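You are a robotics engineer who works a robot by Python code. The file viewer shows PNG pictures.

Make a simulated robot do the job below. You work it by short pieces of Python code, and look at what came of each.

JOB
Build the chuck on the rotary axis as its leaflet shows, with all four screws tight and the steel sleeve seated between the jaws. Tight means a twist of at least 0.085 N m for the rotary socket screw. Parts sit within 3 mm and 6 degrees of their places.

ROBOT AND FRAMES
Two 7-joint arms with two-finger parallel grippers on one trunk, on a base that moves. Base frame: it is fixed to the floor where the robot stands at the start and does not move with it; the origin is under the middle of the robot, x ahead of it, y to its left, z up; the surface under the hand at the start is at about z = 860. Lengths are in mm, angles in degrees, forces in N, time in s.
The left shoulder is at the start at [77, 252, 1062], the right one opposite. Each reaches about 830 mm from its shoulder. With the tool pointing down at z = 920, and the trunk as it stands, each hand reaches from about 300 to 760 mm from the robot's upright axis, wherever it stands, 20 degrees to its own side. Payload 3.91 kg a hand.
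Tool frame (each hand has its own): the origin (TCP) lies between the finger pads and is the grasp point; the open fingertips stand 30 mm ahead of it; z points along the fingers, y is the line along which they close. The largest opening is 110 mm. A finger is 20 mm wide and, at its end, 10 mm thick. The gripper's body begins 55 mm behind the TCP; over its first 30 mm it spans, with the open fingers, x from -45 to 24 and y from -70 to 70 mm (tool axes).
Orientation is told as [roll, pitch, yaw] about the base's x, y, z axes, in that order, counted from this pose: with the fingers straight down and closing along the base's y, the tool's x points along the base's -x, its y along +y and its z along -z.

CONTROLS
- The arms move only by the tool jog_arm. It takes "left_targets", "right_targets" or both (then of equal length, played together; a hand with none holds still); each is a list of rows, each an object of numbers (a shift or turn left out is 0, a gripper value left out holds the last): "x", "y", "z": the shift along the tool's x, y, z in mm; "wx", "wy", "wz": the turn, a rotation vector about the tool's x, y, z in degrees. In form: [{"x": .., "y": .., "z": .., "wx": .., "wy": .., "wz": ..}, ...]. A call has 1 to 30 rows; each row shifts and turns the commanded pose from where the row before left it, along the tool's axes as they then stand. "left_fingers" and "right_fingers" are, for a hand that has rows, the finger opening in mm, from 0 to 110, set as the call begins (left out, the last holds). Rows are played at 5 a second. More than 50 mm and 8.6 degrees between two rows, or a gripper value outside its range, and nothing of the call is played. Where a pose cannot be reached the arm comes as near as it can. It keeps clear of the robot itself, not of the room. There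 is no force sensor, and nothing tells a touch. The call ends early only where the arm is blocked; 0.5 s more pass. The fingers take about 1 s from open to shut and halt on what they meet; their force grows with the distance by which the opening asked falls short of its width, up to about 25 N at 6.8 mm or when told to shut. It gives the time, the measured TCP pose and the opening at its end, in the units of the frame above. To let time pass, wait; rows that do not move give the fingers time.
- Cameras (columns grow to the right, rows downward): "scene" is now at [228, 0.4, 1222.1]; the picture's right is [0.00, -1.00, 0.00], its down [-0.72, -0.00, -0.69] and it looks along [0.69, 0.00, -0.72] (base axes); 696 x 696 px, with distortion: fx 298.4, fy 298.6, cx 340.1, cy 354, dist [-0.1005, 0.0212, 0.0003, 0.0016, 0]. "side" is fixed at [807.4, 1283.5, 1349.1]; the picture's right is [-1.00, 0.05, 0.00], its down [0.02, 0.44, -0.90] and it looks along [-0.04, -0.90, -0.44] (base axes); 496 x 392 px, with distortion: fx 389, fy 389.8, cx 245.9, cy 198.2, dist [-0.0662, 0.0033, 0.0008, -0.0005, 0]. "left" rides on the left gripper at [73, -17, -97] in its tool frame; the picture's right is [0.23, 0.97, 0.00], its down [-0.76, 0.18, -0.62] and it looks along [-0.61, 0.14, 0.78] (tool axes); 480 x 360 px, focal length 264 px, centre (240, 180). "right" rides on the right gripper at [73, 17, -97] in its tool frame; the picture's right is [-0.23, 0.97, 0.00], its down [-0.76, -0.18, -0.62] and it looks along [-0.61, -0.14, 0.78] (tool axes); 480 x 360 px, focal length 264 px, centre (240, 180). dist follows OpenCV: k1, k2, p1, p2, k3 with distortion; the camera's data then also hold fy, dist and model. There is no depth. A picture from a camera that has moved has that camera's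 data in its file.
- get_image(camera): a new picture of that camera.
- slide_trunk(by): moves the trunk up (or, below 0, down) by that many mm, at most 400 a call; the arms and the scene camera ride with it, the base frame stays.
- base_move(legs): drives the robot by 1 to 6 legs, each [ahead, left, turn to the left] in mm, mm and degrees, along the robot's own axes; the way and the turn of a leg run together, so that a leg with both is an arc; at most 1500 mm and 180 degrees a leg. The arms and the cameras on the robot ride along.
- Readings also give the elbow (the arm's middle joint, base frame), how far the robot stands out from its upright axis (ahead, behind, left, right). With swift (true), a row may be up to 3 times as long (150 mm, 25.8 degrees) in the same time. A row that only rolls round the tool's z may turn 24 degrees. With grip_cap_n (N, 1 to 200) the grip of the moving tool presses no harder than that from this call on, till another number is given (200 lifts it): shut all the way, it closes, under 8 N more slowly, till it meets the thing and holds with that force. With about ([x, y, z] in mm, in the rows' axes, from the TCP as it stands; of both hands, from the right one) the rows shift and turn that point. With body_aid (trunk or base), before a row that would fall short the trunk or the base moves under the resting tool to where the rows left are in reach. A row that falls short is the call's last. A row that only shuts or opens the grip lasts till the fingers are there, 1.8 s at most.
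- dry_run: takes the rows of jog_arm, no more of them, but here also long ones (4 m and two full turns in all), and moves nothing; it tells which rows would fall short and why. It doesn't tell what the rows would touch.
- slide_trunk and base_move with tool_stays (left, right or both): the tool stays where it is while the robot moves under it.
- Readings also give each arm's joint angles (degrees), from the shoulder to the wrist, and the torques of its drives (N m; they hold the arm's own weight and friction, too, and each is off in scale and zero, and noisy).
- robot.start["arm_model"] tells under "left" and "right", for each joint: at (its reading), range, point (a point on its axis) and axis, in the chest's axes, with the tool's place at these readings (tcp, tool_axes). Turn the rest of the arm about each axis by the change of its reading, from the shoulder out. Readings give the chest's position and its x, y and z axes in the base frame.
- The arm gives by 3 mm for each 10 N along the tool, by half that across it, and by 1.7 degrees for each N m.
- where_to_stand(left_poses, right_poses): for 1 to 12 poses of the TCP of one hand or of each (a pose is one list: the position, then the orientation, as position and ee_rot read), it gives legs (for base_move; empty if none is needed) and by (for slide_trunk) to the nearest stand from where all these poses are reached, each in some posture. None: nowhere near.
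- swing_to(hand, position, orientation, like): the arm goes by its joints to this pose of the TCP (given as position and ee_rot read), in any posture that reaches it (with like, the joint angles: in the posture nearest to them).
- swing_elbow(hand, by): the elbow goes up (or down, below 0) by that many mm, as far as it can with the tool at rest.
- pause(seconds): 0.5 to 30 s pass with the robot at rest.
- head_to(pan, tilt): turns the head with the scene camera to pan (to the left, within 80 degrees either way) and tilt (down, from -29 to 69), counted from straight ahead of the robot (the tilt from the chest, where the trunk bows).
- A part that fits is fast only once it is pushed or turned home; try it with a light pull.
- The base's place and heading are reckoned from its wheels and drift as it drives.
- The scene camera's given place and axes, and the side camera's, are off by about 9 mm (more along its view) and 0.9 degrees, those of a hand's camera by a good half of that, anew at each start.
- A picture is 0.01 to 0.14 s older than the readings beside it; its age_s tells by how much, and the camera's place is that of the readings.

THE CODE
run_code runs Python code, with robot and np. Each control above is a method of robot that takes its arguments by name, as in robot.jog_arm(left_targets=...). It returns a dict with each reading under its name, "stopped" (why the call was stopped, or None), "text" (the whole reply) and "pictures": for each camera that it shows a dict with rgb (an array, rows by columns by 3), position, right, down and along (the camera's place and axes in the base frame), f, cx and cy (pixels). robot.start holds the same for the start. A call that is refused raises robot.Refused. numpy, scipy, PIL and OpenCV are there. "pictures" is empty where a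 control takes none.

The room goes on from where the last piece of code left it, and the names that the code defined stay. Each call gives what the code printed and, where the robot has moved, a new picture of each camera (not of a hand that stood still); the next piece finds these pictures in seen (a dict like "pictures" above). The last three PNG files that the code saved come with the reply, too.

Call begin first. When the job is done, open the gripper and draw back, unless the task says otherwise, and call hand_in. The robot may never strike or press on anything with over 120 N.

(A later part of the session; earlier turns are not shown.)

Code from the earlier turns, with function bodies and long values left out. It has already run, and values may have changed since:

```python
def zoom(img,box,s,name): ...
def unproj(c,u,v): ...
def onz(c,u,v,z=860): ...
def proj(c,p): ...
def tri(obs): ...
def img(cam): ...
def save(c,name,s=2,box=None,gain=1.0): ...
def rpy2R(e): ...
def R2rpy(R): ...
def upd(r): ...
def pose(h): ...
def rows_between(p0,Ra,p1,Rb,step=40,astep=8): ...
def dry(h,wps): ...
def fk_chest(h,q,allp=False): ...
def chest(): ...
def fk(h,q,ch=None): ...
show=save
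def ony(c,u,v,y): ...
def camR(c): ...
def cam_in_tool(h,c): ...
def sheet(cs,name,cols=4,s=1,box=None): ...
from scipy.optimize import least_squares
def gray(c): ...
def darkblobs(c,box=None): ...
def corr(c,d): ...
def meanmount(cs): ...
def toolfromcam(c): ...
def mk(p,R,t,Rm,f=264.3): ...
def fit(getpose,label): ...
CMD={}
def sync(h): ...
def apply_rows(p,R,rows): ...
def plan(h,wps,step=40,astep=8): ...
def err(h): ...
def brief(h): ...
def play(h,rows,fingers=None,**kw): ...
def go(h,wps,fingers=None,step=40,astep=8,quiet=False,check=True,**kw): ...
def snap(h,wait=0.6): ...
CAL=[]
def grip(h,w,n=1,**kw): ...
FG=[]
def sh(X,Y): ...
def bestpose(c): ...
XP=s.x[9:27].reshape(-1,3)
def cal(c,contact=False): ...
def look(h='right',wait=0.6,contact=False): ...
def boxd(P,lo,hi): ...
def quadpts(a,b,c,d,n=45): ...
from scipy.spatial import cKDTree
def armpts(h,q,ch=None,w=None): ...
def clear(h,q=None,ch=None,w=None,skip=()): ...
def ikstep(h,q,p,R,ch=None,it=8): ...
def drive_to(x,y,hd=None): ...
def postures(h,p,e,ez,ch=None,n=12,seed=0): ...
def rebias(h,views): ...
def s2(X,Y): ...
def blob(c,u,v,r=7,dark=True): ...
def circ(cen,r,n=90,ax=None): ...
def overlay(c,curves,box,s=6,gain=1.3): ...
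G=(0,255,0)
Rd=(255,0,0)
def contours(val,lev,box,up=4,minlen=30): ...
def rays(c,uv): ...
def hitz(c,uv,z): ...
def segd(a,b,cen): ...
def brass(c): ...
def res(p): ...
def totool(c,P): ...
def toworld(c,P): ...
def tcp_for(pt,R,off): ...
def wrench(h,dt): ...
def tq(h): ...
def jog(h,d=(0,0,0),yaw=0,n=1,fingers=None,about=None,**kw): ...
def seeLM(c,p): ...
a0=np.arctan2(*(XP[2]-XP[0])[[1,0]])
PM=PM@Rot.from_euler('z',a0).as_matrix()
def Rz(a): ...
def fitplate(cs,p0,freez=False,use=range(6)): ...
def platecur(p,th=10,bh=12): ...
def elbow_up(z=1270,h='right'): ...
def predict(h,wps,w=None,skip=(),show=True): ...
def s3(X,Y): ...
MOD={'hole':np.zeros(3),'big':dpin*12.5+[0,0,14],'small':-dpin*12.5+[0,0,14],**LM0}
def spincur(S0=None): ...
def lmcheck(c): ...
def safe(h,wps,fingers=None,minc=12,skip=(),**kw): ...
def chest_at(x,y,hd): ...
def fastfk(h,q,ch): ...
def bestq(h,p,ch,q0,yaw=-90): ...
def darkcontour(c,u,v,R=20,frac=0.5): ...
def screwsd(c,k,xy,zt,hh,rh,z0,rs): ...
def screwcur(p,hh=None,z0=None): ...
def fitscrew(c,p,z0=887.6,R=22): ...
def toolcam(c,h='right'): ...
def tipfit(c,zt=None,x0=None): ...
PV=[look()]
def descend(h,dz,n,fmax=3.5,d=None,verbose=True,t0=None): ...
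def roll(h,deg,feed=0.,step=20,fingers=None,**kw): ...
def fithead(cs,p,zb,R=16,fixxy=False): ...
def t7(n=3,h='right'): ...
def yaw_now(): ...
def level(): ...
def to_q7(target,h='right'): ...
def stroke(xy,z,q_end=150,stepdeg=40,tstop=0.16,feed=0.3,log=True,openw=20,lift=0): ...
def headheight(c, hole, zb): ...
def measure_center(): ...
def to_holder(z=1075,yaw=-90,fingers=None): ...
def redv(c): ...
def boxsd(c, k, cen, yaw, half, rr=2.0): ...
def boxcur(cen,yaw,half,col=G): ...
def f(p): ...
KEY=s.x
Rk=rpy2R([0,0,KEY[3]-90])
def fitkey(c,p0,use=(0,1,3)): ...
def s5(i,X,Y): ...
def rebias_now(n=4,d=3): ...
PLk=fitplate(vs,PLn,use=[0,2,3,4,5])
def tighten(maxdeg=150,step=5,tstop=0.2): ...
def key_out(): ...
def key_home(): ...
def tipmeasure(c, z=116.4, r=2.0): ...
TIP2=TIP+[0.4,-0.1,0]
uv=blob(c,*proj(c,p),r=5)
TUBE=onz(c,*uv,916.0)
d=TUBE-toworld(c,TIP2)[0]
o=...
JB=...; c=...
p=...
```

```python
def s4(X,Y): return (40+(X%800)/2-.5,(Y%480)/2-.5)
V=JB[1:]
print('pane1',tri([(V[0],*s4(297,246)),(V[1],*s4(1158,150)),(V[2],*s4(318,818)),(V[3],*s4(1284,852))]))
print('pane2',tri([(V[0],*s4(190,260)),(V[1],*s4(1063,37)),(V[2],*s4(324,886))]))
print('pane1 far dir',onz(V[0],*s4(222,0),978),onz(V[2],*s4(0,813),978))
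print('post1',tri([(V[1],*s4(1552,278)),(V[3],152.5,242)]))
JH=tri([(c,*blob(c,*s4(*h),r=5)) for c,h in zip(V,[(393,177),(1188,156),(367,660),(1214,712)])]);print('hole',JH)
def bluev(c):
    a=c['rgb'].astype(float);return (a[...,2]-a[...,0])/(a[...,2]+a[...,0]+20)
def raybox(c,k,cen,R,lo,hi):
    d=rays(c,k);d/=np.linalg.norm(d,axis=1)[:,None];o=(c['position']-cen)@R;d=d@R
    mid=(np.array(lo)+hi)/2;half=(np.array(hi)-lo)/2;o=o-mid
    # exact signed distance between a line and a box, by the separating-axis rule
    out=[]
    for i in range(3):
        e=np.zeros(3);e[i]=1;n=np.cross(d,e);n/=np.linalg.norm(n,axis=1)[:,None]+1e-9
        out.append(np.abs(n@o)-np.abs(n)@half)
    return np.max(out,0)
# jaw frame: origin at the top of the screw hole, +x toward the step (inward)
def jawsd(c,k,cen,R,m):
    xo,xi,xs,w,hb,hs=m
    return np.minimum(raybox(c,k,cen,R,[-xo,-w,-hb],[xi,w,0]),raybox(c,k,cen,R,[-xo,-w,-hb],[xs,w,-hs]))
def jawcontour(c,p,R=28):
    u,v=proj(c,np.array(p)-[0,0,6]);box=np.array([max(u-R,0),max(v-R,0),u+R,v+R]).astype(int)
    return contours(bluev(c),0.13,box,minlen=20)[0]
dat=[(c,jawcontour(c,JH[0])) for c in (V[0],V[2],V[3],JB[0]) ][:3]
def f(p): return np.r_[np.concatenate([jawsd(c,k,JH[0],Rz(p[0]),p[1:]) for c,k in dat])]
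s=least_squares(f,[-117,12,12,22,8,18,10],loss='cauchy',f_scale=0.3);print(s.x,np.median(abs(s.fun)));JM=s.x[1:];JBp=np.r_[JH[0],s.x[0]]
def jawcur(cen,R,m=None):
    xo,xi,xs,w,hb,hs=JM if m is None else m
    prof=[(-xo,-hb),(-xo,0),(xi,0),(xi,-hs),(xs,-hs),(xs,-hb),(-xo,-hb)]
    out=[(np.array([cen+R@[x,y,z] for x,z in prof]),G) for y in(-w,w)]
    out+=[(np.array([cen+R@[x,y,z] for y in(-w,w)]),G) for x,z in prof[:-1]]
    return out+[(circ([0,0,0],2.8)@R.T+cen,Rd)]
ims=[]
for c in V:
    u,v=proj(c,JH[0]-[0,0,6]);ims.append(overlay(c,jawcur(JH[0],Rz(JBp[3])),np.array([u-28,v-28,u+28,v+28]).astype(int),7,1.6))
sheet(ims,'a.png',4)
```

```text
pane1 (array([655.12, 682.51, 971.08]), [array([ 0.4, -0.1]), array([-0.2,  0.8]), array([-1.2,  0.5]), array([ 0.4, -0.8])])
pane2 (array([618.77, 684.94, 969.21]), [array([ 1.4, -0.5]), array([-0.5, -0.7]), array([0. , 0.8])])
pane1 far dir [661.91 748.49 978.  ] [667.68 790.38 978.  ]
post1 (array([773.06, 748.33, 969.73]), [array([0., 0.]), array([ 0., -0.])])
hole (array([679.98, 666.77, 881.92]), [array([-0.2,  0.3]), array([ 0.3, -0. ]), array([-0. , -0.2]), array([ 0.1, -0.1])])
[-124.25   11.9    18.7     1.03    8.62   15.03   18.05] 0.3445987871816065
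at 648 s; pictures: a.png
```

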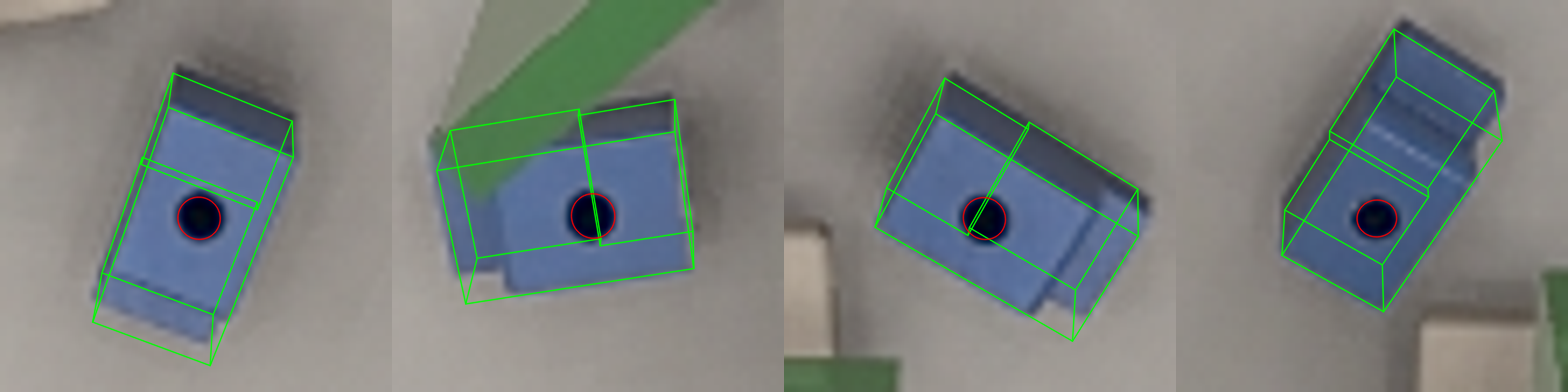

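```python
s=least_squares(f,[-124,12,12,21,9,17,8],bounds=([-140,9,9,17,7,14,4],[-110,15,15,25,10,20,12]),loss='soft_l1',f_scale=0.3);print(s.x,np.median(abs(s.fun)));JM=s.x[1:];JBp=np.r_[JH[0],s.x[0]]
ims=[]
for c in V:
    u,v=proj(c,JH[0]-[0,0,6]);ims.append(overlay(c,jawcur(JH[0],Rz(JBp[3])),np.array([u-28,v-28,u+28,v+28]).astype(int),7,1.6))
sheet(ims,'a.png',4)
# slot geometry from the plate views
c=PV[0];cc=look_=None
c=cal(CAL[4]);c['rgb']=CAL[4]['rgb'];o=XP[1];Rp0=Rz(np.degrees(a0))
def slotcur(o,ang,r0=22.5,r1=52.5,w=5.2,z=-10.2):
    out=[]
    for a in(90,210,330):
        R=Rz(ang+a);out.append((np.array([o+R@[x,y,z] for x,y in((r0,-w),(r1,-w),(r1,w),(r0,w),(r0,-w))]),G))
    return out
save(overlay(c,slotcur(o,np.degrees(a0)),np.array([140,70,320,210]),8,1.2),'b.png',1)
```

```text
[-124.47   11.79   12.27   20.85    8.6    14.71   11.99] 0.23046688151556793
at 648 s; pictures: a.png, b.png
```

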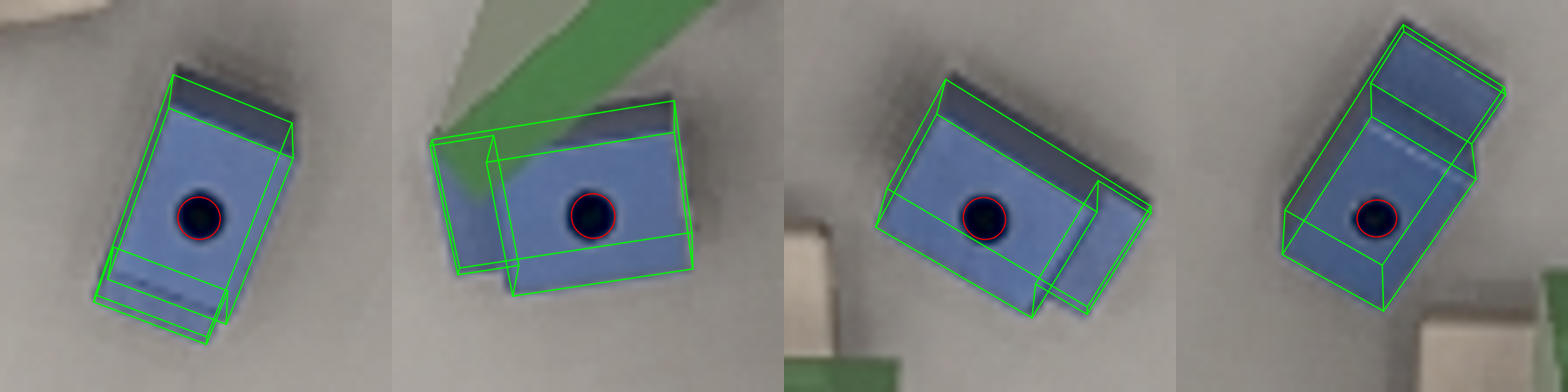

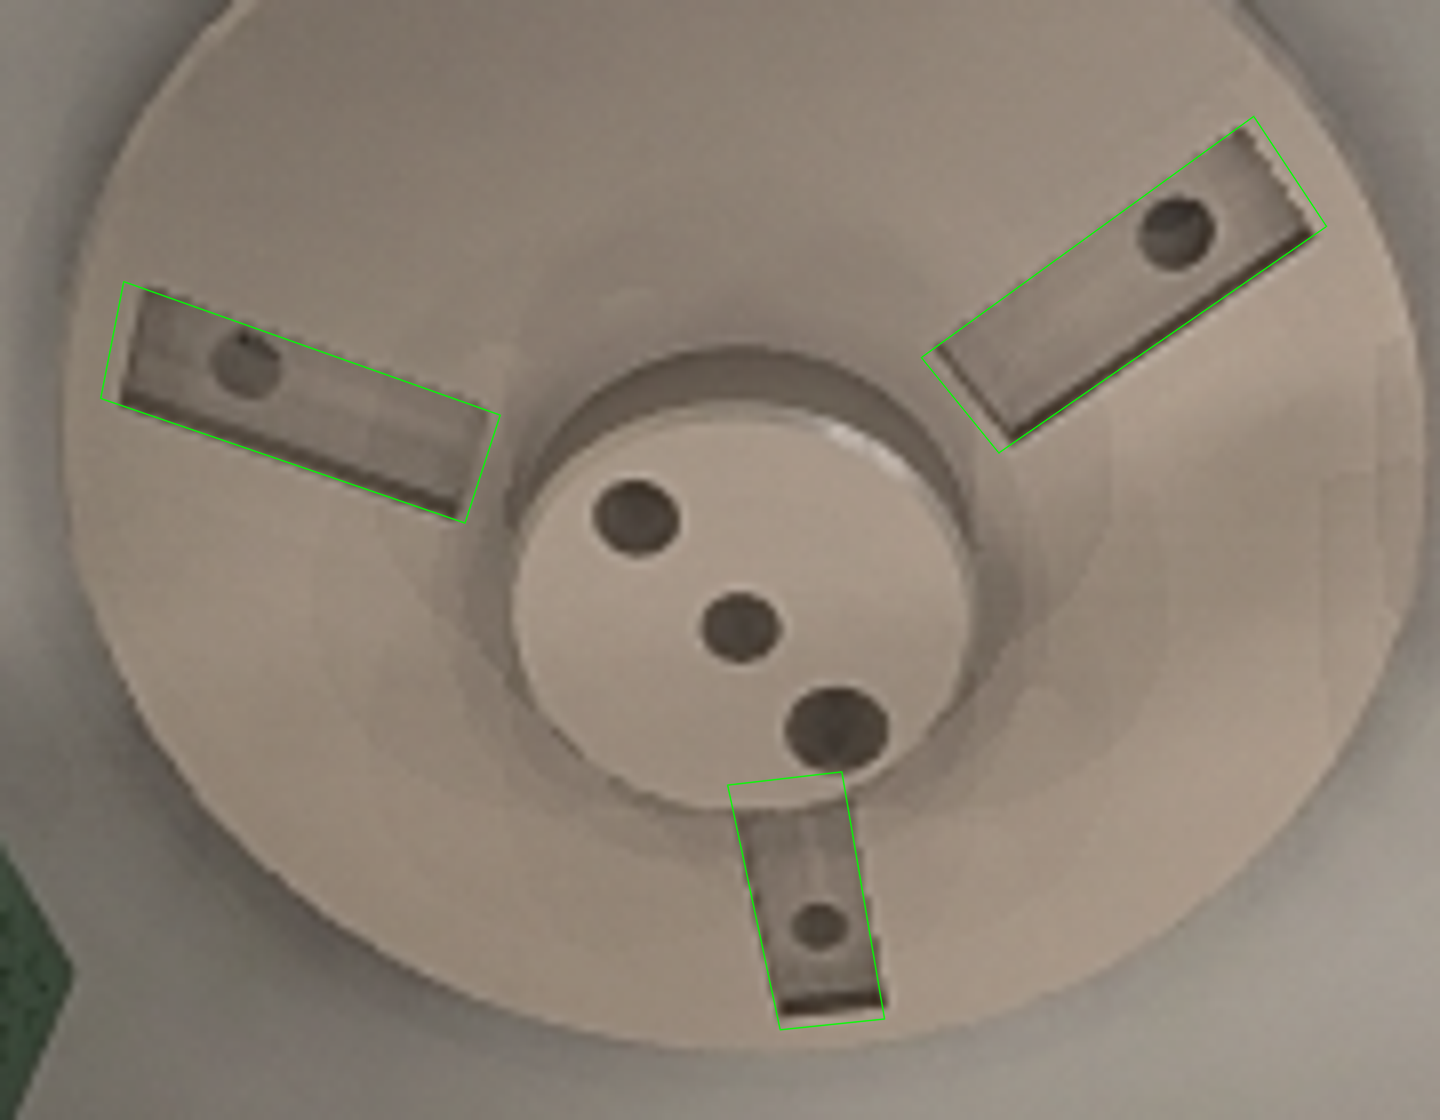

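```python
def onx(c,u,v,x):
    d=rays(c,[u,v])[0];return c['position']+d*(x-c['position'][0])/d[0]
c0=toolcam(FG[2])
for X,Y in[(475,575),(510,570),(530,590),(543,643),(567,647),(577,680),(590,720),(610,790),(627,848),(650,865)]:
    print(onx(c0,*sh(X,Y),9.5).round(1),end=' ')
print()
for X,Y in[(241,620),(210,628),(192,655),(178,703),(147,718),(135,755),(115,795),(85,860),(63,908)]:
    print(onx(c0,*sh(X,Y),9.5).round(1),end=' ')
```

```text
[ 9.5 26.  29.9] [ 9.5 33.2 29.2] [ 9.5 36.1 20.3] [ 9.5 35.8  2.6] [ 9.5 39.6  0.3] [ 9.5 39.5 -8.8] [  9.5  39.5 -18.4] [  9.5  39.3 -32.5] [  9.5  39.1 -42. ] [  9.5  41.2 -44.9] 
[  9.5 -26.1  30.1] [  9.5 -33.3  29.3] [  9.5 -35.1  19.8] [  9.5 -34.    4. ] [  9.5 -39.6   1. ] [  9.5 -38.7  -9.1] [  9.5 -39.3 -18.4] [  9.5 -39.6 -31.6] [  9.5 -39.8 -39.9]
at 648 s; pictures: none, as the robot has not moved
```

```python
def boxpts(lo,hi,st=3.):
    ax=[np.linspace(a,b,max(2,int((b-a)/st)+1)) for a,b in zip(lo,hi)];g=np.array(np.meshgrid(*ax)).reshape(3,-1).T
    m=((g==np.array(lo))|(g==np.array(hi))).any(1);return g[m]
def grippts(w):
    L={'tip':np.vstack([boxpts((-10,w/2,1),(10,w/2+11,30),2),boxpts((-10,-w/2-11,1),(10,-w/2,30),2)]),
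       'finger':np.vstack([boxpts((-11,w/2,-55),(11,w/2+16,1),2),boxpts((-11,-w/2-16,-55),(11,-w/2,1),2)]),
       'body':boxpts((-45,-70,-115),(24,70,-55)),'cam':boxpts((60,0,-130),(112,52,-75)),'wrist':boxpts((-45,-45,-230),(45,45,-115),6)}
    return L
def obox(c0,dirv,length,th,z0,z1):
    d=np.array([*dirv,0.]);d/=np.linalg.norm(d);n=np.array([-d[1],d[0],0]);P_=boxpts((0,0,z0),(length,th,z1),2)
    return np.array([*c0,0])+P_[:,:1]*d+P_[:,1:2]*n+P_[:,2:]*[0,0,1]
OB={'pane1':obox((655.5,682),(0.08,1),155,5.5,862,972),'pane2':obox((619.5,684.5),(0.08,1),155,5.5,862,972),'pane3':obox((585,700),(0.08,1),115,5.5,862,985),'rack':obox((672,688),(0.08,1),130,150,861,866),
    'key':boxpts((466,575,964),(546,599,984)),'post1':boxpts((756,731,861),(790,765,971)),'chuck':np.vstack([boxpts((755,515,861),(880,710,871),4),circ([*PLk[:2],938],57,200),circ([*PLk[:2],928],57,200),boxpts((775,590,871),(865,680,912),4)]),
    'table':boxpts((600,580,860),(760,740,861),3)}
OBT={k:cKDTree(v) for k,v in OB.items()}
def gclear(p,R,w,obs=None):
    out={}
    for k,t in (obs or OBT).items():
        ds={n:t.query(P_@R.T+p)[0].min() for n,P_ in grippts(w).items()};n=min(ds,key=ds.get);out[k]=(round(ds[n],1),n)
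    return out
def jawgrasp(J,alpha,du=4,dz=-8.5,flip=False):
    u=Rz(J[3])@[1,0,0];R=Rz(J[3]+(180 if flip else 0))@rpy2R([0,alpha,0])
    tipc=J[:3]+u*du+[0,0,dz];return tipc-R[:,2]*30,R
for al in(30,35,40):
    p,R=jawgrasp(JBp,al);print(al,p.round(1),gclear(p,R,26))
    q,e=ikstep('right',[40,125,-20,100,-55,75,-50],p,R,it=40);print(q.round(),e,clear('right',q,w=26)['leaf1'],clear('right',q,w=26)['key'])
```

```text
30 [669.2 651.1 899.4] {'pane1': (np.float64(4.8), 'tip'), 'pane2': (np.float64(3.6), 'body'), 'pane3': (np.float64(27.1), 'body'), 'rack': (np.float64(12.9), 'tip'), 'key': (np.float64(16.4), 'body'), 'post1': (np.float64(74.3), 'cam'), 'chuck': (np.float64(48.8), 'body'), 'table': (np.float64(7.4), 'tip')}
[ 64. 112. -56. 107. -49.  47. -62.] 0.0008295538917654374 (49, 'fore') (25, 'body')
35 [668.  649.3 898. ] {'pane1': (np.float64(4.8), 'tip'), 'pane2': (np.float64(10.8), 'body'), 'pane3': (np.float64(27.9), 'body'), 'rack': (np.float64(13.4), 'tip'), 'key': (np.float64(8.0), 'body'), 'post1': (np.float64(86.4), 'cam'), 'chuck': (np.float64(53.3), 'body'), 'table': (np.float64(6.7), 'tip')}
[ 68. 112. -62. 107. -42.  45. -69.] 0.002232683377163509 (38, 'fore') (20, 'body')
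40 [666.8 647.6 896.4] {'pane1': (np.float64(4.8), 'tip'), 'pane2': (np.float64(17.9), 'body'), 'pane3': (np.float64(30.5), 'body'), 'rack': (np.float64(13.7), 'tip'), 'key': (np.float64(6.8), 'body'), 'post1': (np.float64(92.4), 'tip'), 'chuck': (np.float64(53.9), 'tip'), 'table': (np.float64(6.0), 'tip')}
[ 72. 112. -67. 105. -35.  44. -77.] 0.005730977040700082 (28, 'fore') (19, 'body')
at 648 s; pictures: none, as the robot has not moved
```

```python
AL=33
pg,Rg=jawgrasp(JBp,AL)
def line_clear(pts,R,w):
    worst={}
    for p in pts:
        for k,v in gclear(p,R,w).items():
            if k not in worst or v[0]<worst[k][0]: worst[k]=(float(v[0]),v[1])
    return worst
uj=Rz(JBp[3])@[1,0,0]
for nm,dv in(('vertical',np.array([0,0,1.])),('axis',-Rg[:,2]),('mix',np.array([0,0,1.])+0.15*uj)):
    print(nm,line_clear([pg+dv*s for s in(0,10,20,35,50,70,100)],Rg,26))
```

```text
vertical {'pane1': (4.8, 'tip'), 'pane2': (7.9, 'body'), 'pane3': (27.4, 'body'), 'rack': (13.2, 'tip'), 'key': (11.2, 'body'), 'post1': (81.6, 'cam'), 'chuck': (51.5, 'body'), 'table': (7.0, 'tip')}
axis {'pane1': (4.8, 'tip'), 'pane2': (7.9, 'body'), 'pane3': (27.4, 'body'), 'rack': (13.2, 'tip'), 'key': (2.8, 'body'), 'post1': (81.6, 'cam'), 'chuck': (51.5, 'body'), 'table': (7.0, 'tip')}
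mix {'pane1': (4.8, 'tip'), 'pane2': (7.9, 'body'), 'pane3': (27.4, 'body'), 'rack': (13.2, 'tip'), 'key': (9.7, 'body'), 'post1': (81.6, 'cam'), 'chuck': (51.5, 'body'), 'table': (7.0, 'tip')}
at 648 s; pictures: none, as the robot has not moved
```

```python
safe('right',[([690,640,1050],[0,0,-190]),([690,630,1050],[0,0,-124.5])],fingers=40)
safe('right',[(pg+[0,0,140],Rg)],skip=['panes'],step=20,astep=6);elbow_up(1250)
safe('right',[(pg+[0,0,60],Rg)],skip=['panes','key'],fingers=26,step=15)
def fitjaw(cs,J0,freez=False,tilt=None):
    dat=[(c,jawcontour(c,J0[:3])) for c in cs]
    hs=[]
    for c in cs:
        try: hs.append((c,np.array(blob(c,*proj(c,J0[:3]),r=max(5,int(1.7*2.8*264/np.linalg.norm(c['position']-J0[:3])))))))
        except Exception as ex: pass
    def f(p): return np.r_[np.concatenate([jawsd(c,k,p[:3],Rz(p[3]),JM) for c,k in dat]),(p[2]-J0[2])*(0.01 if freez else 50)]
    s=least_squares(f,J0,loss='cauchy',f_scale=0.25);print('jaw',s.x,np.median(abs(s.fun)).round(2),'hole',[onz(c,*uv,s.x[2])[:2] for c,uv in hs]);return s.x
c=look();J=fitjaw([c],JBp);print(gclear(c['P'],c['R'],26))
save(overlay(c,jawcur(J[:3],Rz(J[3])),np.array([170,90,300,220]),7,1.5),'a.png',1)
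```

```text
right cmd [ 690.  630. 1050.] [   0.     0.  -124.5] err [ 0.7  1.1 -1.6] [-0.   0.1  0.2] grip 40.0 q [ 36 113  -2  96 -67  91 -40] elb [ 388  575 1221] 
right cmd [ 668.5  650.  1038.6] [  -0.    33.  -124.5] err [ 0.3 -0.6 -1.1] [-0.2  0.2  0. ] grip 40.0 q [ 78 114 -46 104 -48  69 -52] elb [ 306  549 1185] 
right cmd [668.5 650.  958.6] [  -0.    33.  -124.5] err [ 0.6  0.3 -2. ] [0.1 0.  0.2] grip 25.8 q [ 60 118 -49 107 -37  51 -67] elb [ 321  562 1223] 
jaw [ 679.38  667.12  881.92 -124.84] 0.17 hole [array([679.48, 666.93])]
{'pane1': (np.float64(4.6), 'tip'), 'pane2': (np.float64(30.8), 'finger'), 'pane3': (np.float64(39.9), 'body'), 'rack': (np.float64(64.4), 'tip'), 'key': (np.float64(34.6), 'body'), 'post1': (np.float64(91.3), 'tip'), 'chuck': (np.float64(63.4), 'tip'), 'table': (np.float64(66.4), 'tip')}
at 657 s; pictures: scene, right, side, a.png
```

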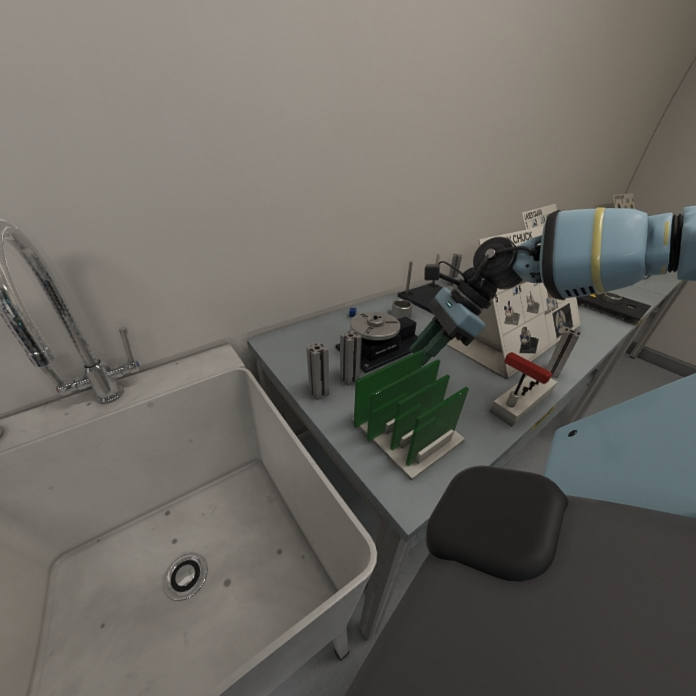

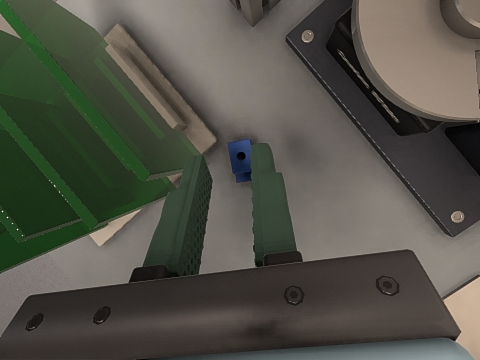

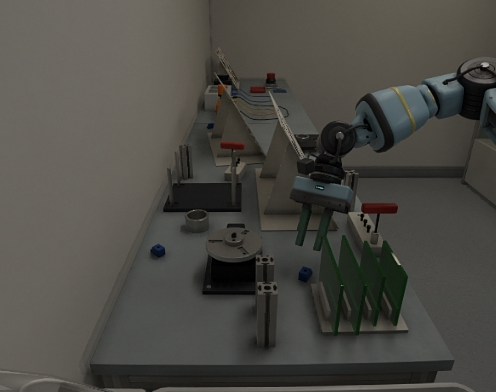

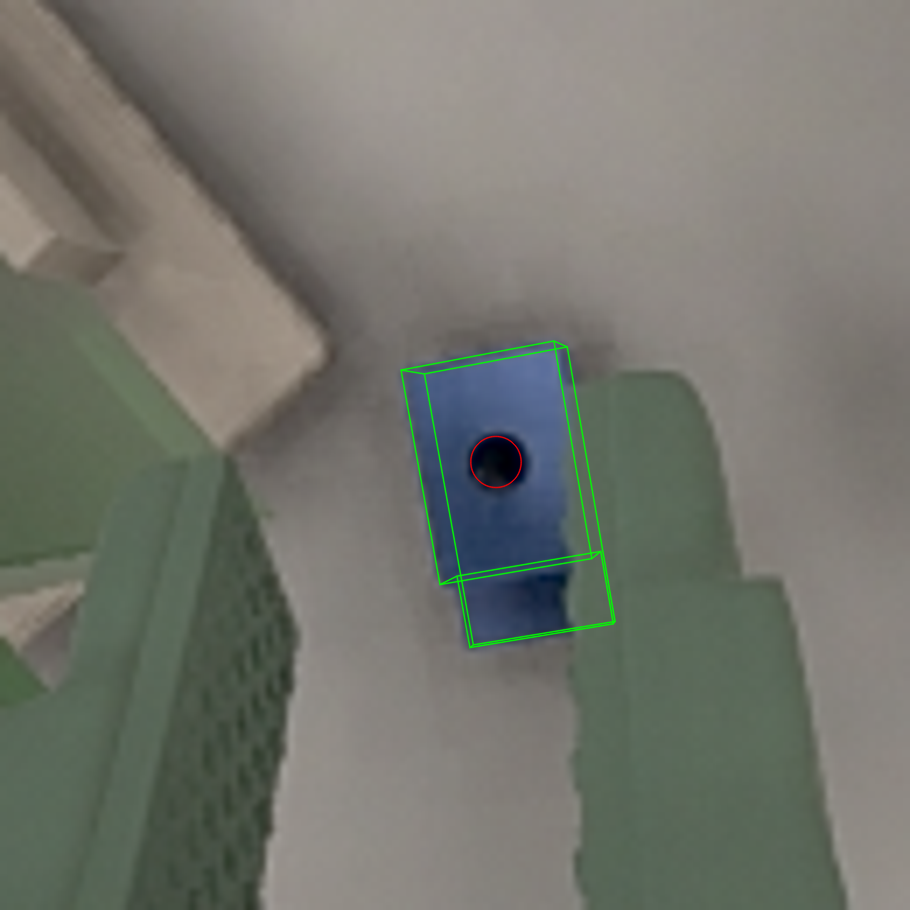

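```python
def guarded(h,d,n,fmax=3.5):
    prev=None
    for i in range(n):
        jog(h,np.array(d)/n);t=tq(h)
        if prev is not None:
            F=wrench(h,t-prev)[:3];print(F.round(1),end=' ')
            if abs(F[2])>fmax or np.linalg.norm(F[:2])>2*fmax: print('CONTACT');return False
        prev=t
    print();return True
pg,Rg=jawgrasp(np.r_[J[:3],JBp[3]],AL)
ok=guarded('right',pg+[0,0,1.0]-CMD['right'][0],12)
brief('right');c=look();J=fitjaw([c],J);print(totool(c,J[:3]),gclear(c['P'],c['R'],26));JPRE=c
save(overlay(c,jawcur(J[:3],Rz(J[3])),np.array([180,120,290,220]),7,1.5),'a.png',1)
```

```text
[3.2 0.2 0.3] [ 0.   0.7 -1.8] [-1.   0.6  0.3] [-1.   0.6  1.1] [ 0.3 -0.3 -0.9] [ 2.  -1.   1.1] [-4.   1.4 -1. ] [ 2.  -0.8 -0.2] [-0.5  0.3  0.3] [-0.4  0.1  0.2] [ 0.8 -0.  -0.5] 
right cmd [667.9 650.3 899.6] [  -0.    33.  -124.5] err [-1.2 -1.1  0.4] [0.1 0.1 0.2] grip 25.8 q [ 59 114 -55 107 -39  44 -70] elb [ 333  557 1200] 
jaw [ 679.79  667.46  881.92 -125.99] 0.17 hole [array([680.24, 666.71])]
[[ 8.12  0.83 26.3 ]] {'pane1': (np.float64(3.4), 'tip'), 'pane2': (np.float64(8.3), 'body'), 'pane3': (np.float64(26.3), 'body'), 'rack': (np.float64(13.8), 'tip'), 'key': (np.float64(10.7), 'body'), 'post1': (np.float64(82.3), 'cam'), 'chuck': (np.float64(52.6), 'body'), 'table': (np.float64(7.9), 'tip')}
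at 665 s; pictures: scene, right, side, a.png
```

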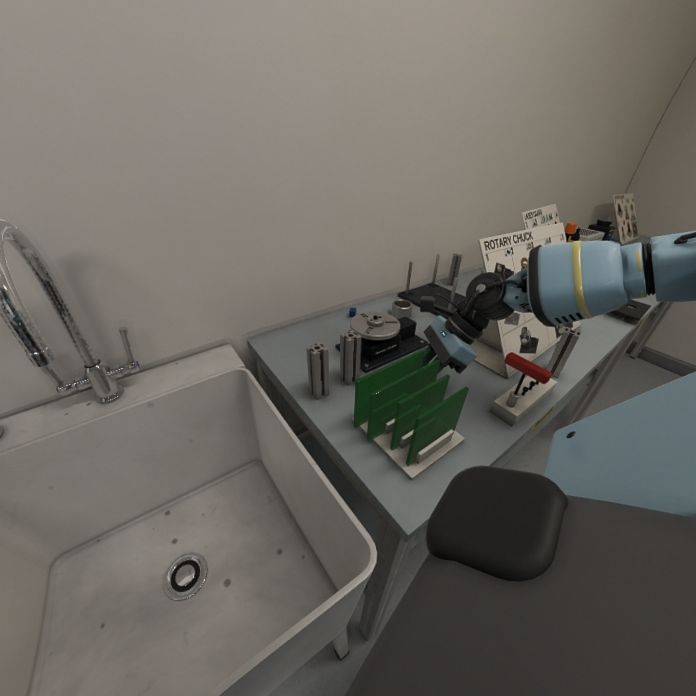

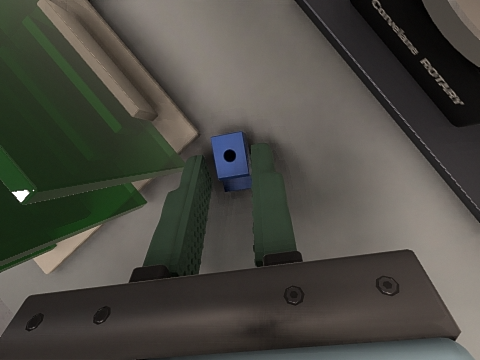

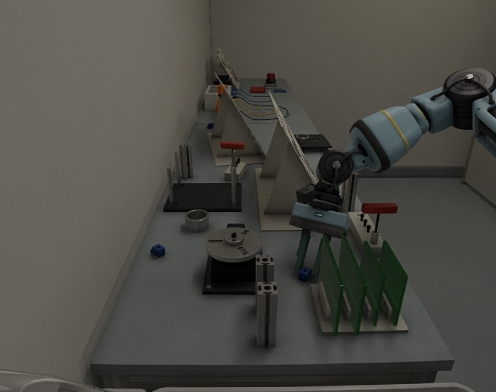

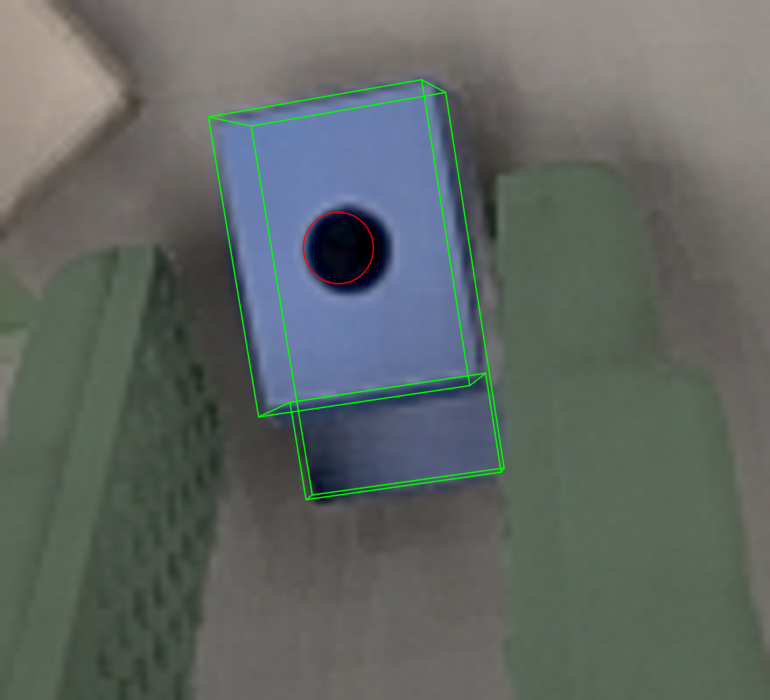

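```python
Jw=np.array([680.24,666.71,881.92]);t=totool(JPRE,Jw)[0];print(t)
jog('right',Rg[:,1]*t[1]+[0,0,-0.8])
ca=look();print(grip('right',21),grip('right',6,n=3));cb=look()
ok=guarded('right',[0,0,24],4);cc=look()
def holept(c,z,guess):
    uv=blob(c,*proj(c,guess),r=9);return onz(c,*uv,z),uv
for k in(ca,cb): p,uv=holept(k,881.92,Jw);print(uv,totool(k,p))
JT=totool(cb,holept(cb,881.92,Jw)[0])[0];RJT=cb['R'].T@Rz(JBp[3])
print(blob(cc,*uv,r=9))
jog('right',[0,0,116],n=8);brief('right')
sheet([overlay(k,[],np.array([190,115,280,205]),6,1.5) for k in(ca,cb,cc)],'a.png',3)
```

```text
[ 7.81  1.63 26.09]
21.1 17.3
[ 1.4  0.6 -0.5] [ 0.1 -0.8  1. ] [-0.2  1.1 -0.4] 
(np.float64(225.42966662956368), np.float64(155.63899014915404)) [[ 8.48 -0.39 25.46]]
(np.float64(226.0302967979859), np.float64(155.31269813127193)) [[ 8.56 -0.03 25.54]]
(np.float64(225.70361629763312), np.float64(155.36586381620046))
right cmd [ 669.2  649.4 1038.8] [  -0.    33.  -124.5] err [-0.1 -0.   0.9] [0.  0.1 0.1] grip 17.3 q [ 60 123 -40 104 -34  61 -63] elb [ 305  574 1244]
at 673 s; pictures: scene, right, side, a.png
```

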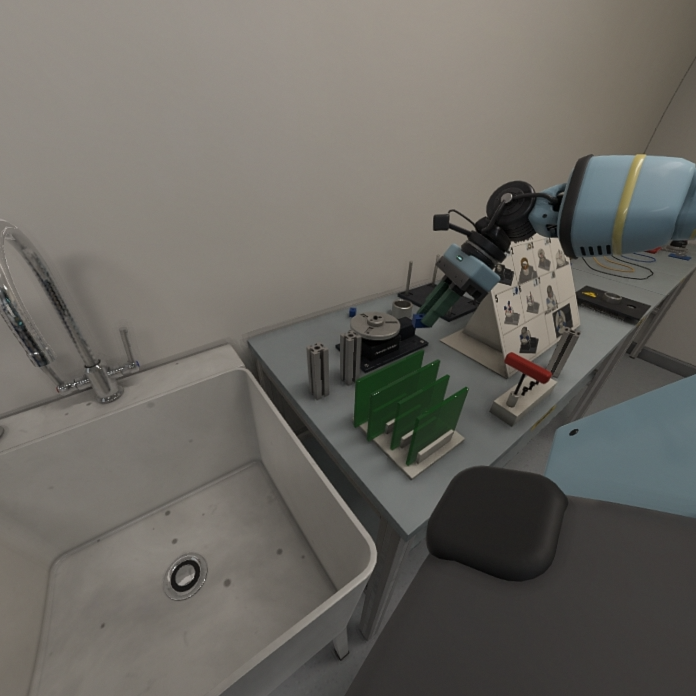

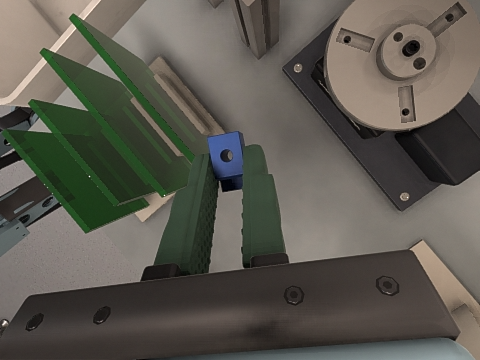

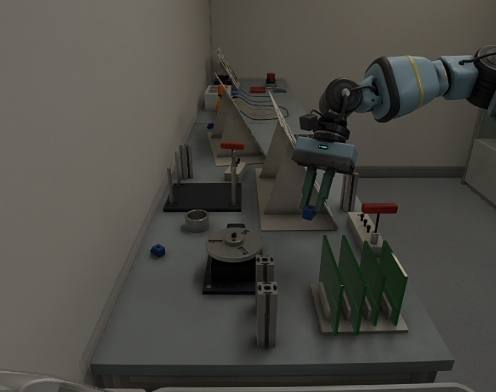

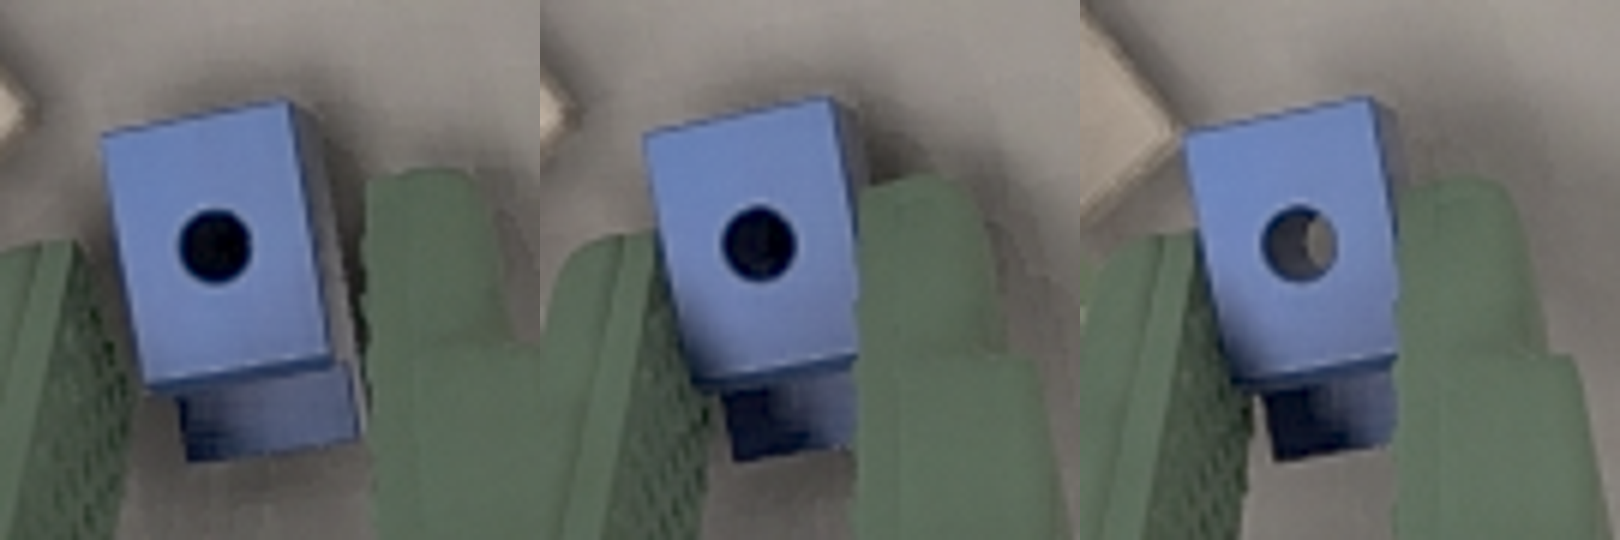

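```python
JT=np.array([8.56,0,25.54])
def slotpos(PLx,k): return PLx[:3]+Rz(PLx[3])@PM[3+k]
print([(slotpos(PLk,k).round(1),round(np.degrees(np.arctan2(*(slotpos(PLk,k)-PLk[:3])[[1,0]])),1)) for k in range(3)])
def slot_inward(PLx,k): return PLx[3]+(210,90,330)[k]+180
def jawplace(PLx,k,h,alpha,JT,flip=False):
    R=Rz(slot_inward(PLx,k)+(180 if flip else 0))@rpy2R([0,alpha,0]);return slotpos(PLx,k)+[0,0,21+h]-R@JT,R
p,R=jawplace(PLk,1,40,AL,JT)
safe('right',[([760,640,1050],Rz(-160)@rpy2R([0,AL,0])),(p+[0,0,20],R)],step=20,astep=6,skip=['panes']);elbow_up(1240)
vs=[look()]
safe('right',[(p,R)],step=10);vs.append(look())
p,R=jawplace(PLk,1,16,AL,JT);safe('right',[(p,R)],step=6);vs.append(look())
for c in vs: fitplate([c],PLk,use=[0,2,3,4,5])
c=vs[-1]
save(overlay(c,platecur(PLk,11,10)[2:]+slotcur(PLk[:3],PLk[3],23.6,51.2),np.array([130,110,350,270]),6,1.3),'a.png',1)
```

```text
[(array([802.9, 673. , 934.2]), np.float64(113.9)), (array([863.1, 629.4, 934.1]), np.float64(-5.8)), (array([795.2, 598.9, 934.1]), np.float64(-125.8))]
right cmd [ 842.1  631.5 1031.9] [  0.   33.  174.1] err [0.4 0.5 0.1] [-0.2  0.  -0.1] grip 17.3 q [ 10 141 -18  90 -34  27   3] elb [ 462  682 1320] 
right cmd [ 842.1  631.5 1011.9] [  0.   33.  174.1] err [ 0.4 -0.  -1.3] [-0.2 -0.1 -0. ] grip 17.3 q [  9 138 -16  91 -41  26   8] elb [ 464  671 1313] 
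right cmd [842.1 631.5 987.9] [  0.   33.  174.1] err [-0.4  0.5 -2. ] [-0.2  0.   0.2] grip 17.3 q [  7 138 -17  92 -42  22   8] elb [ 472  669 1304] 
plate [820.85 634.04 948.29 -95.67] 1 0.0
plate [820.67 634.09 948.29 -95.8 ] 1 0.0
plate [822.57 632.88 948.29 -97.82] 2 0.39
at 679 s; pictures: scene, right, side, a.png
```

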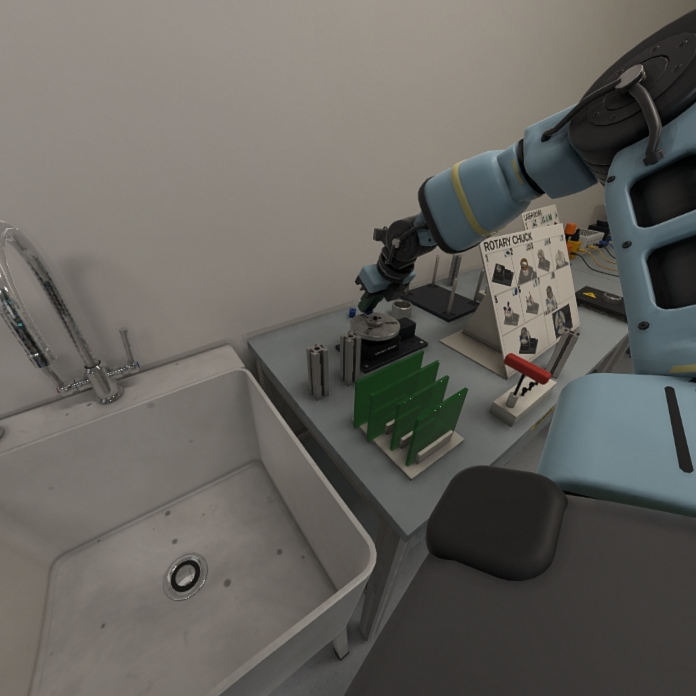

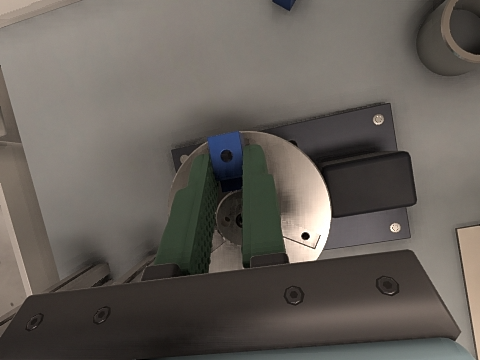

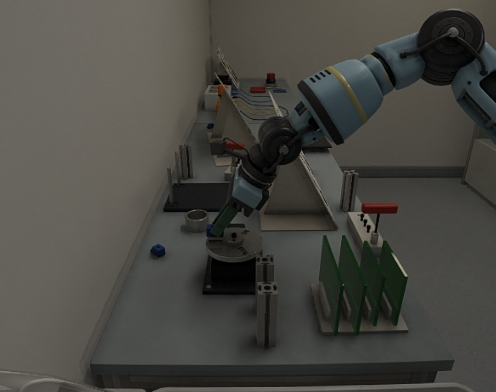

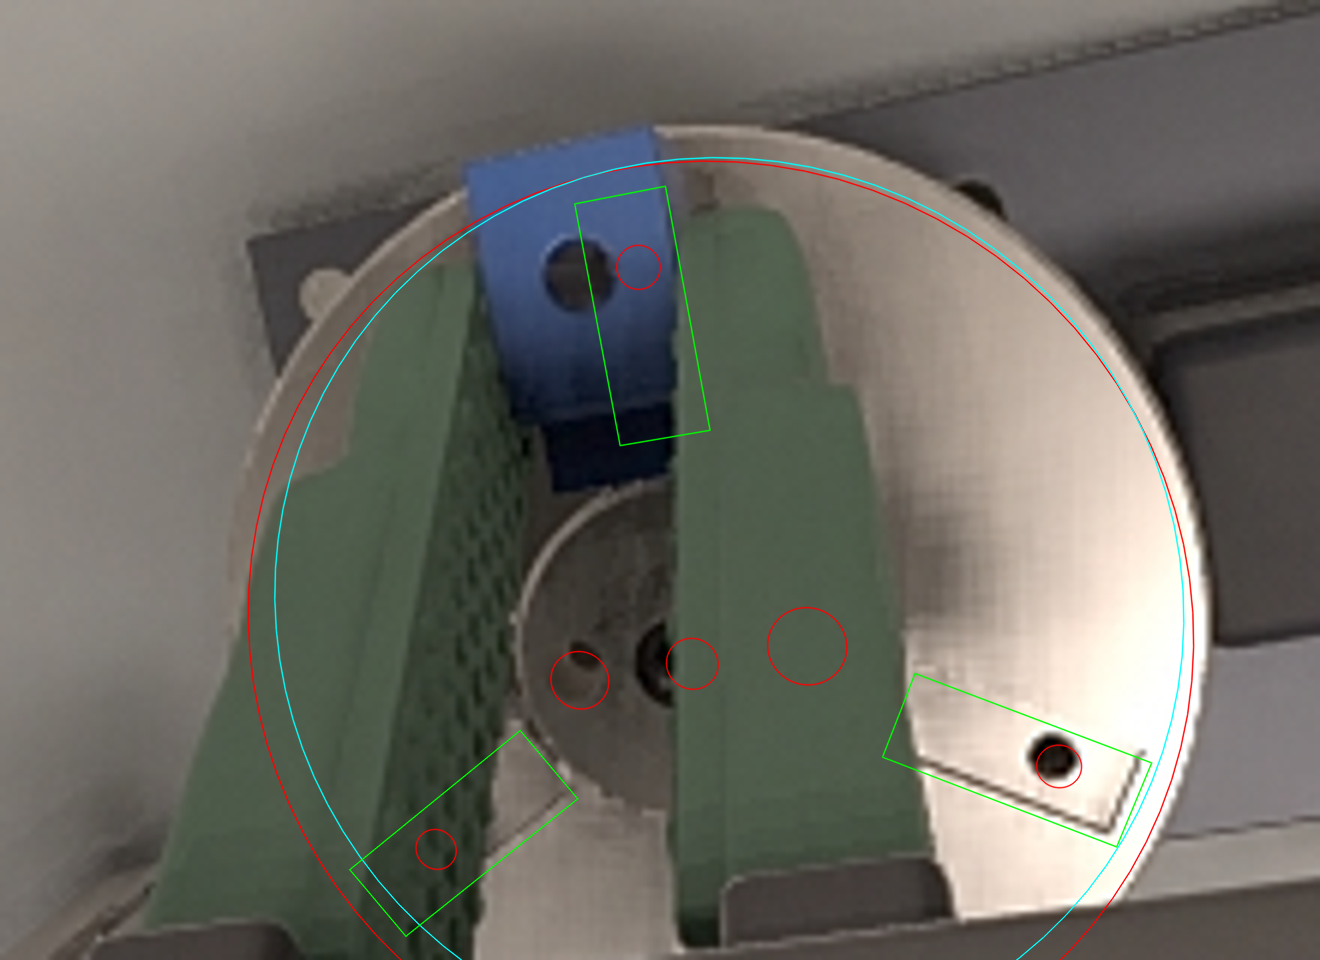

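```python
vs2=rebias_now(4,3)
def chuckfit(cs,PL0,freez=False,verbose=True):
    # translation of the chuck from every visible plate hole and base screw; angle kept
    ob=[]
    for c in cs:
        b=darkblobs(c)
        for j in(3,4,5,0,2):
            P_=Rz(PL0[3])@PM[j];d=np.linalg.norm(b[:,:2]-proj(c,PL0[:3]+P_),axis=1)
            exp=np.pi*((2.5 if j>2 else (3.2 if j==0 else 4.2))*264/np.linalg.norm(c['position']-PL0[:3]-P_))**2
            if d.min()<4 and 0.55*exp<b[d.argmin(),2]<1.6*exp: ob.append((c,'h%d'%j,P_,b[d.argmin(),:2],1.))
        for k in('FL','FR','BL','BR'):
            P_=Rz(PL0[3]+94.6)@MOD[k]-[0,0,21.4];u,v=proj(c,PL0[:3]+P_)
            if 12<u<468 and 12<v<235:
                uv=blob(c,u,v,r=8,dark=False);g=gray(c);ys,xs=np.indices(g.shape);dd=np.hypot(xs-uv[0],ys-uv[1])
                if np.isfinite(uv[0]) and np.hypot(uv[0]-u,uv[1]-v)<4 and np.percentile(g[(dd>7)&(dd<9)],95)<0.8*np.median(g[dd<3]): ob.append((c,k,P_,np.array(uv),0.4))
    def f(x): return np.r_[np.concatenate([(proj(c,x+P_)-uv)*w for c,k,P_,uv,w in ob]),(x[2]-PL0[2])*(0.3 if freez else 50)]
    s=least_squares(f,PL0[:3],loss='soft_l1',f_scale=0.3)
    if verbose: print('chuck',s.x,[(k,(r/w).round(1).tolist()) for (c,k,P_,uv,w),r in zip(ob,s.fun[:-1].reshape(-1,2))][:9],len(ob))
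    return np.r_[s.x,PL0[3]]
for c in vs2: chuckfit([c],PLk)
PLj=chuckfit(vs2,PLk);chuckfit(vs2,PLk,True)
```

```text
bias [-1.76  0.53 -1.12] [-0.17  0.02  0.15] [-0.06  0.   -0.22]
chuck [820.26 634.72 948.29] [('h5', [-0.1, -0.1]), ('FR', [0.2, 0.6]), ('BR', [0.5, 0.4])] 3
chuck [820.45 634.75 948.29] [('h5', [-0.1, -0.1]), ('FR', [0.4, 0.6]), ('BR', [0.4, 0.3])] 3
chuck [820.23 634.53 948.29] [('h5', [-0.0, -0.1]), ('FR', [0.1, 0.6]), ('BR', [0.4, 0.4])] 3
chuck [820.17 634.64 948.29] [('h5', [-0.1, -0.1]), ('FR', [0.3, 0.7]), ('BR', [0.5, 0.3])] 3
chuck [820.29 634.67 948.29] [('h5', [-0.0, -0.2]), ('FR', [0.3, 0.5]), ('BR', [0.6, 0.3]), ('h5', [0.1, 0.1]), ('FR', [0.5, 0.8]), ('BR', [0.6, 0.4]), ('h5', [-0.3, -0.2]), ('FR', [-0.1, 0.6]), ('BR', [0.2, 0.4])] 12
chuck [820.27 634.66 948.22] [('h5', [-0.0, -0.2]), ('FR', [0.3, 0.5]), ('BR', [0.6, 0.4]), ('h5', [0.1, 0.1]), ('FR', [0.5, 0.8]), ('BR', [0.6, 0.5]), ('h5', [-0.3, -0.2]), ('FR', [-0.1, 0.6]), ('BR', [0.2, 0.5])] 12
at 681 s; pictures: scene, side
```

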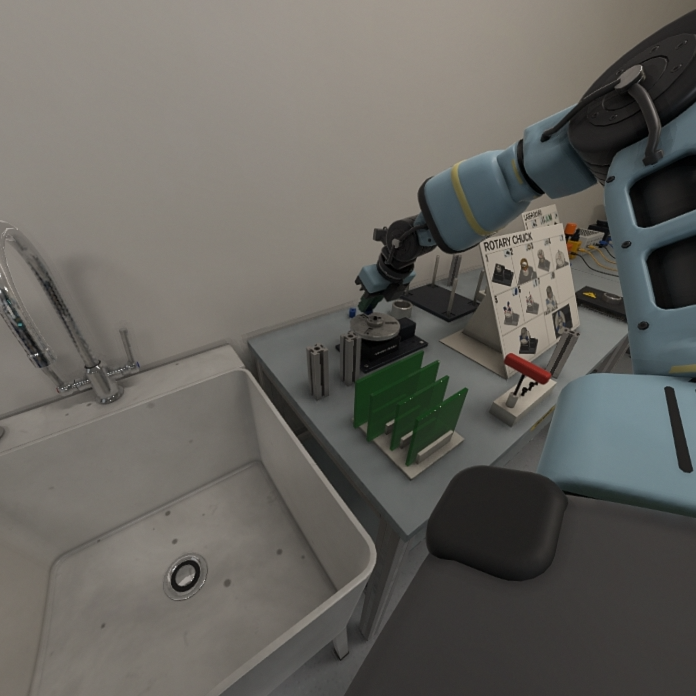

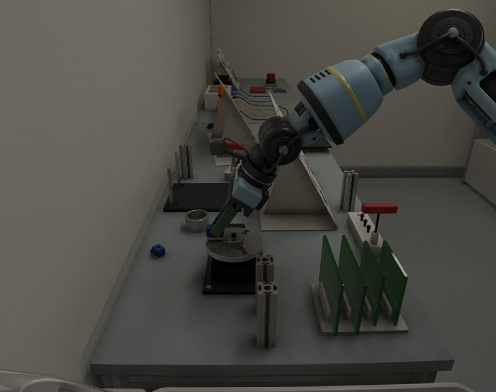

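```python
def jaw_servo(k,alpha,JT,flip=False,h=6.5,tol=0.25,PL0=None):
    PLx=PL0
    p,R=jawplace(PLx,k,h,alpha,JT,flip);go('right',[(p,R)],step=4,quiet=True)
    for it in range(4):
        c=look();PLx=chuckfit([c],PLx,verbose=False);d=slotpos(PLx,k)-toworld(c,JT)[0];ey=(slot_inward(PLx,k)+(180 if flip else 0)-R2rpy(c['R'])[2]+180)%360-180
        print('off',d,'yaw',round(ey,2))
        if np.linalg.norm(d[:2])<tol: break
        jog('right',[d[0],d[1],2.5]);jog('right',[0,0,-2.5])
    return c,PLx
c,PLx=jaw_servo(1,AL,JT,PL0=PLj)
o=descend('right',1,11,fmax=4)
c=look(contact=True);PLx=chuckfit([c],PLj,True);print(toworld(c,JT)[0]-slotpos(PLx,1),blob(c,226,155.3,r=9))
show(c,'a.png',7,(170,110,310,230),1.4)
```

```text
off [ -0.09   0.1  -27.77] yaw 0.24
z977.4 ez0.2 F(0.0 0.0 0.0) | z976.4 ez0.8 F(0.3 -0.1 0.0) | z975.4 ez0.3 F(-0.4 -0.1 -0.0) | z974.4 ez1.3 F(-1.2 -0.3 1.6) | z973.4 ez1.4 F(-0.4 -0.2 -0.0) | z972.4 ez1.0 F(-0.1 -0.1 0.2) | z971.4 ez0.9 F(-3.7 0.3 1.4) | z970.4 ez1.8 F(-1.0 0.5 -1.6) | z969.4 ez2.7 F(-0.4 0.8 -4.0) | z968.4 ez3.7 F(-0.2 1.0 -5.8) | contact

chuck [821.01 634.1  948.61] [('h5', [-0.0, -0.1]), ('BR', [0.2, 0.4])] 2
[ 0.45 -0.21 21.29] (np.float64(225.9889914889422), np.float64(155.63687248748533))
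at 688 s; pictures: scene, right, side, a.png
```

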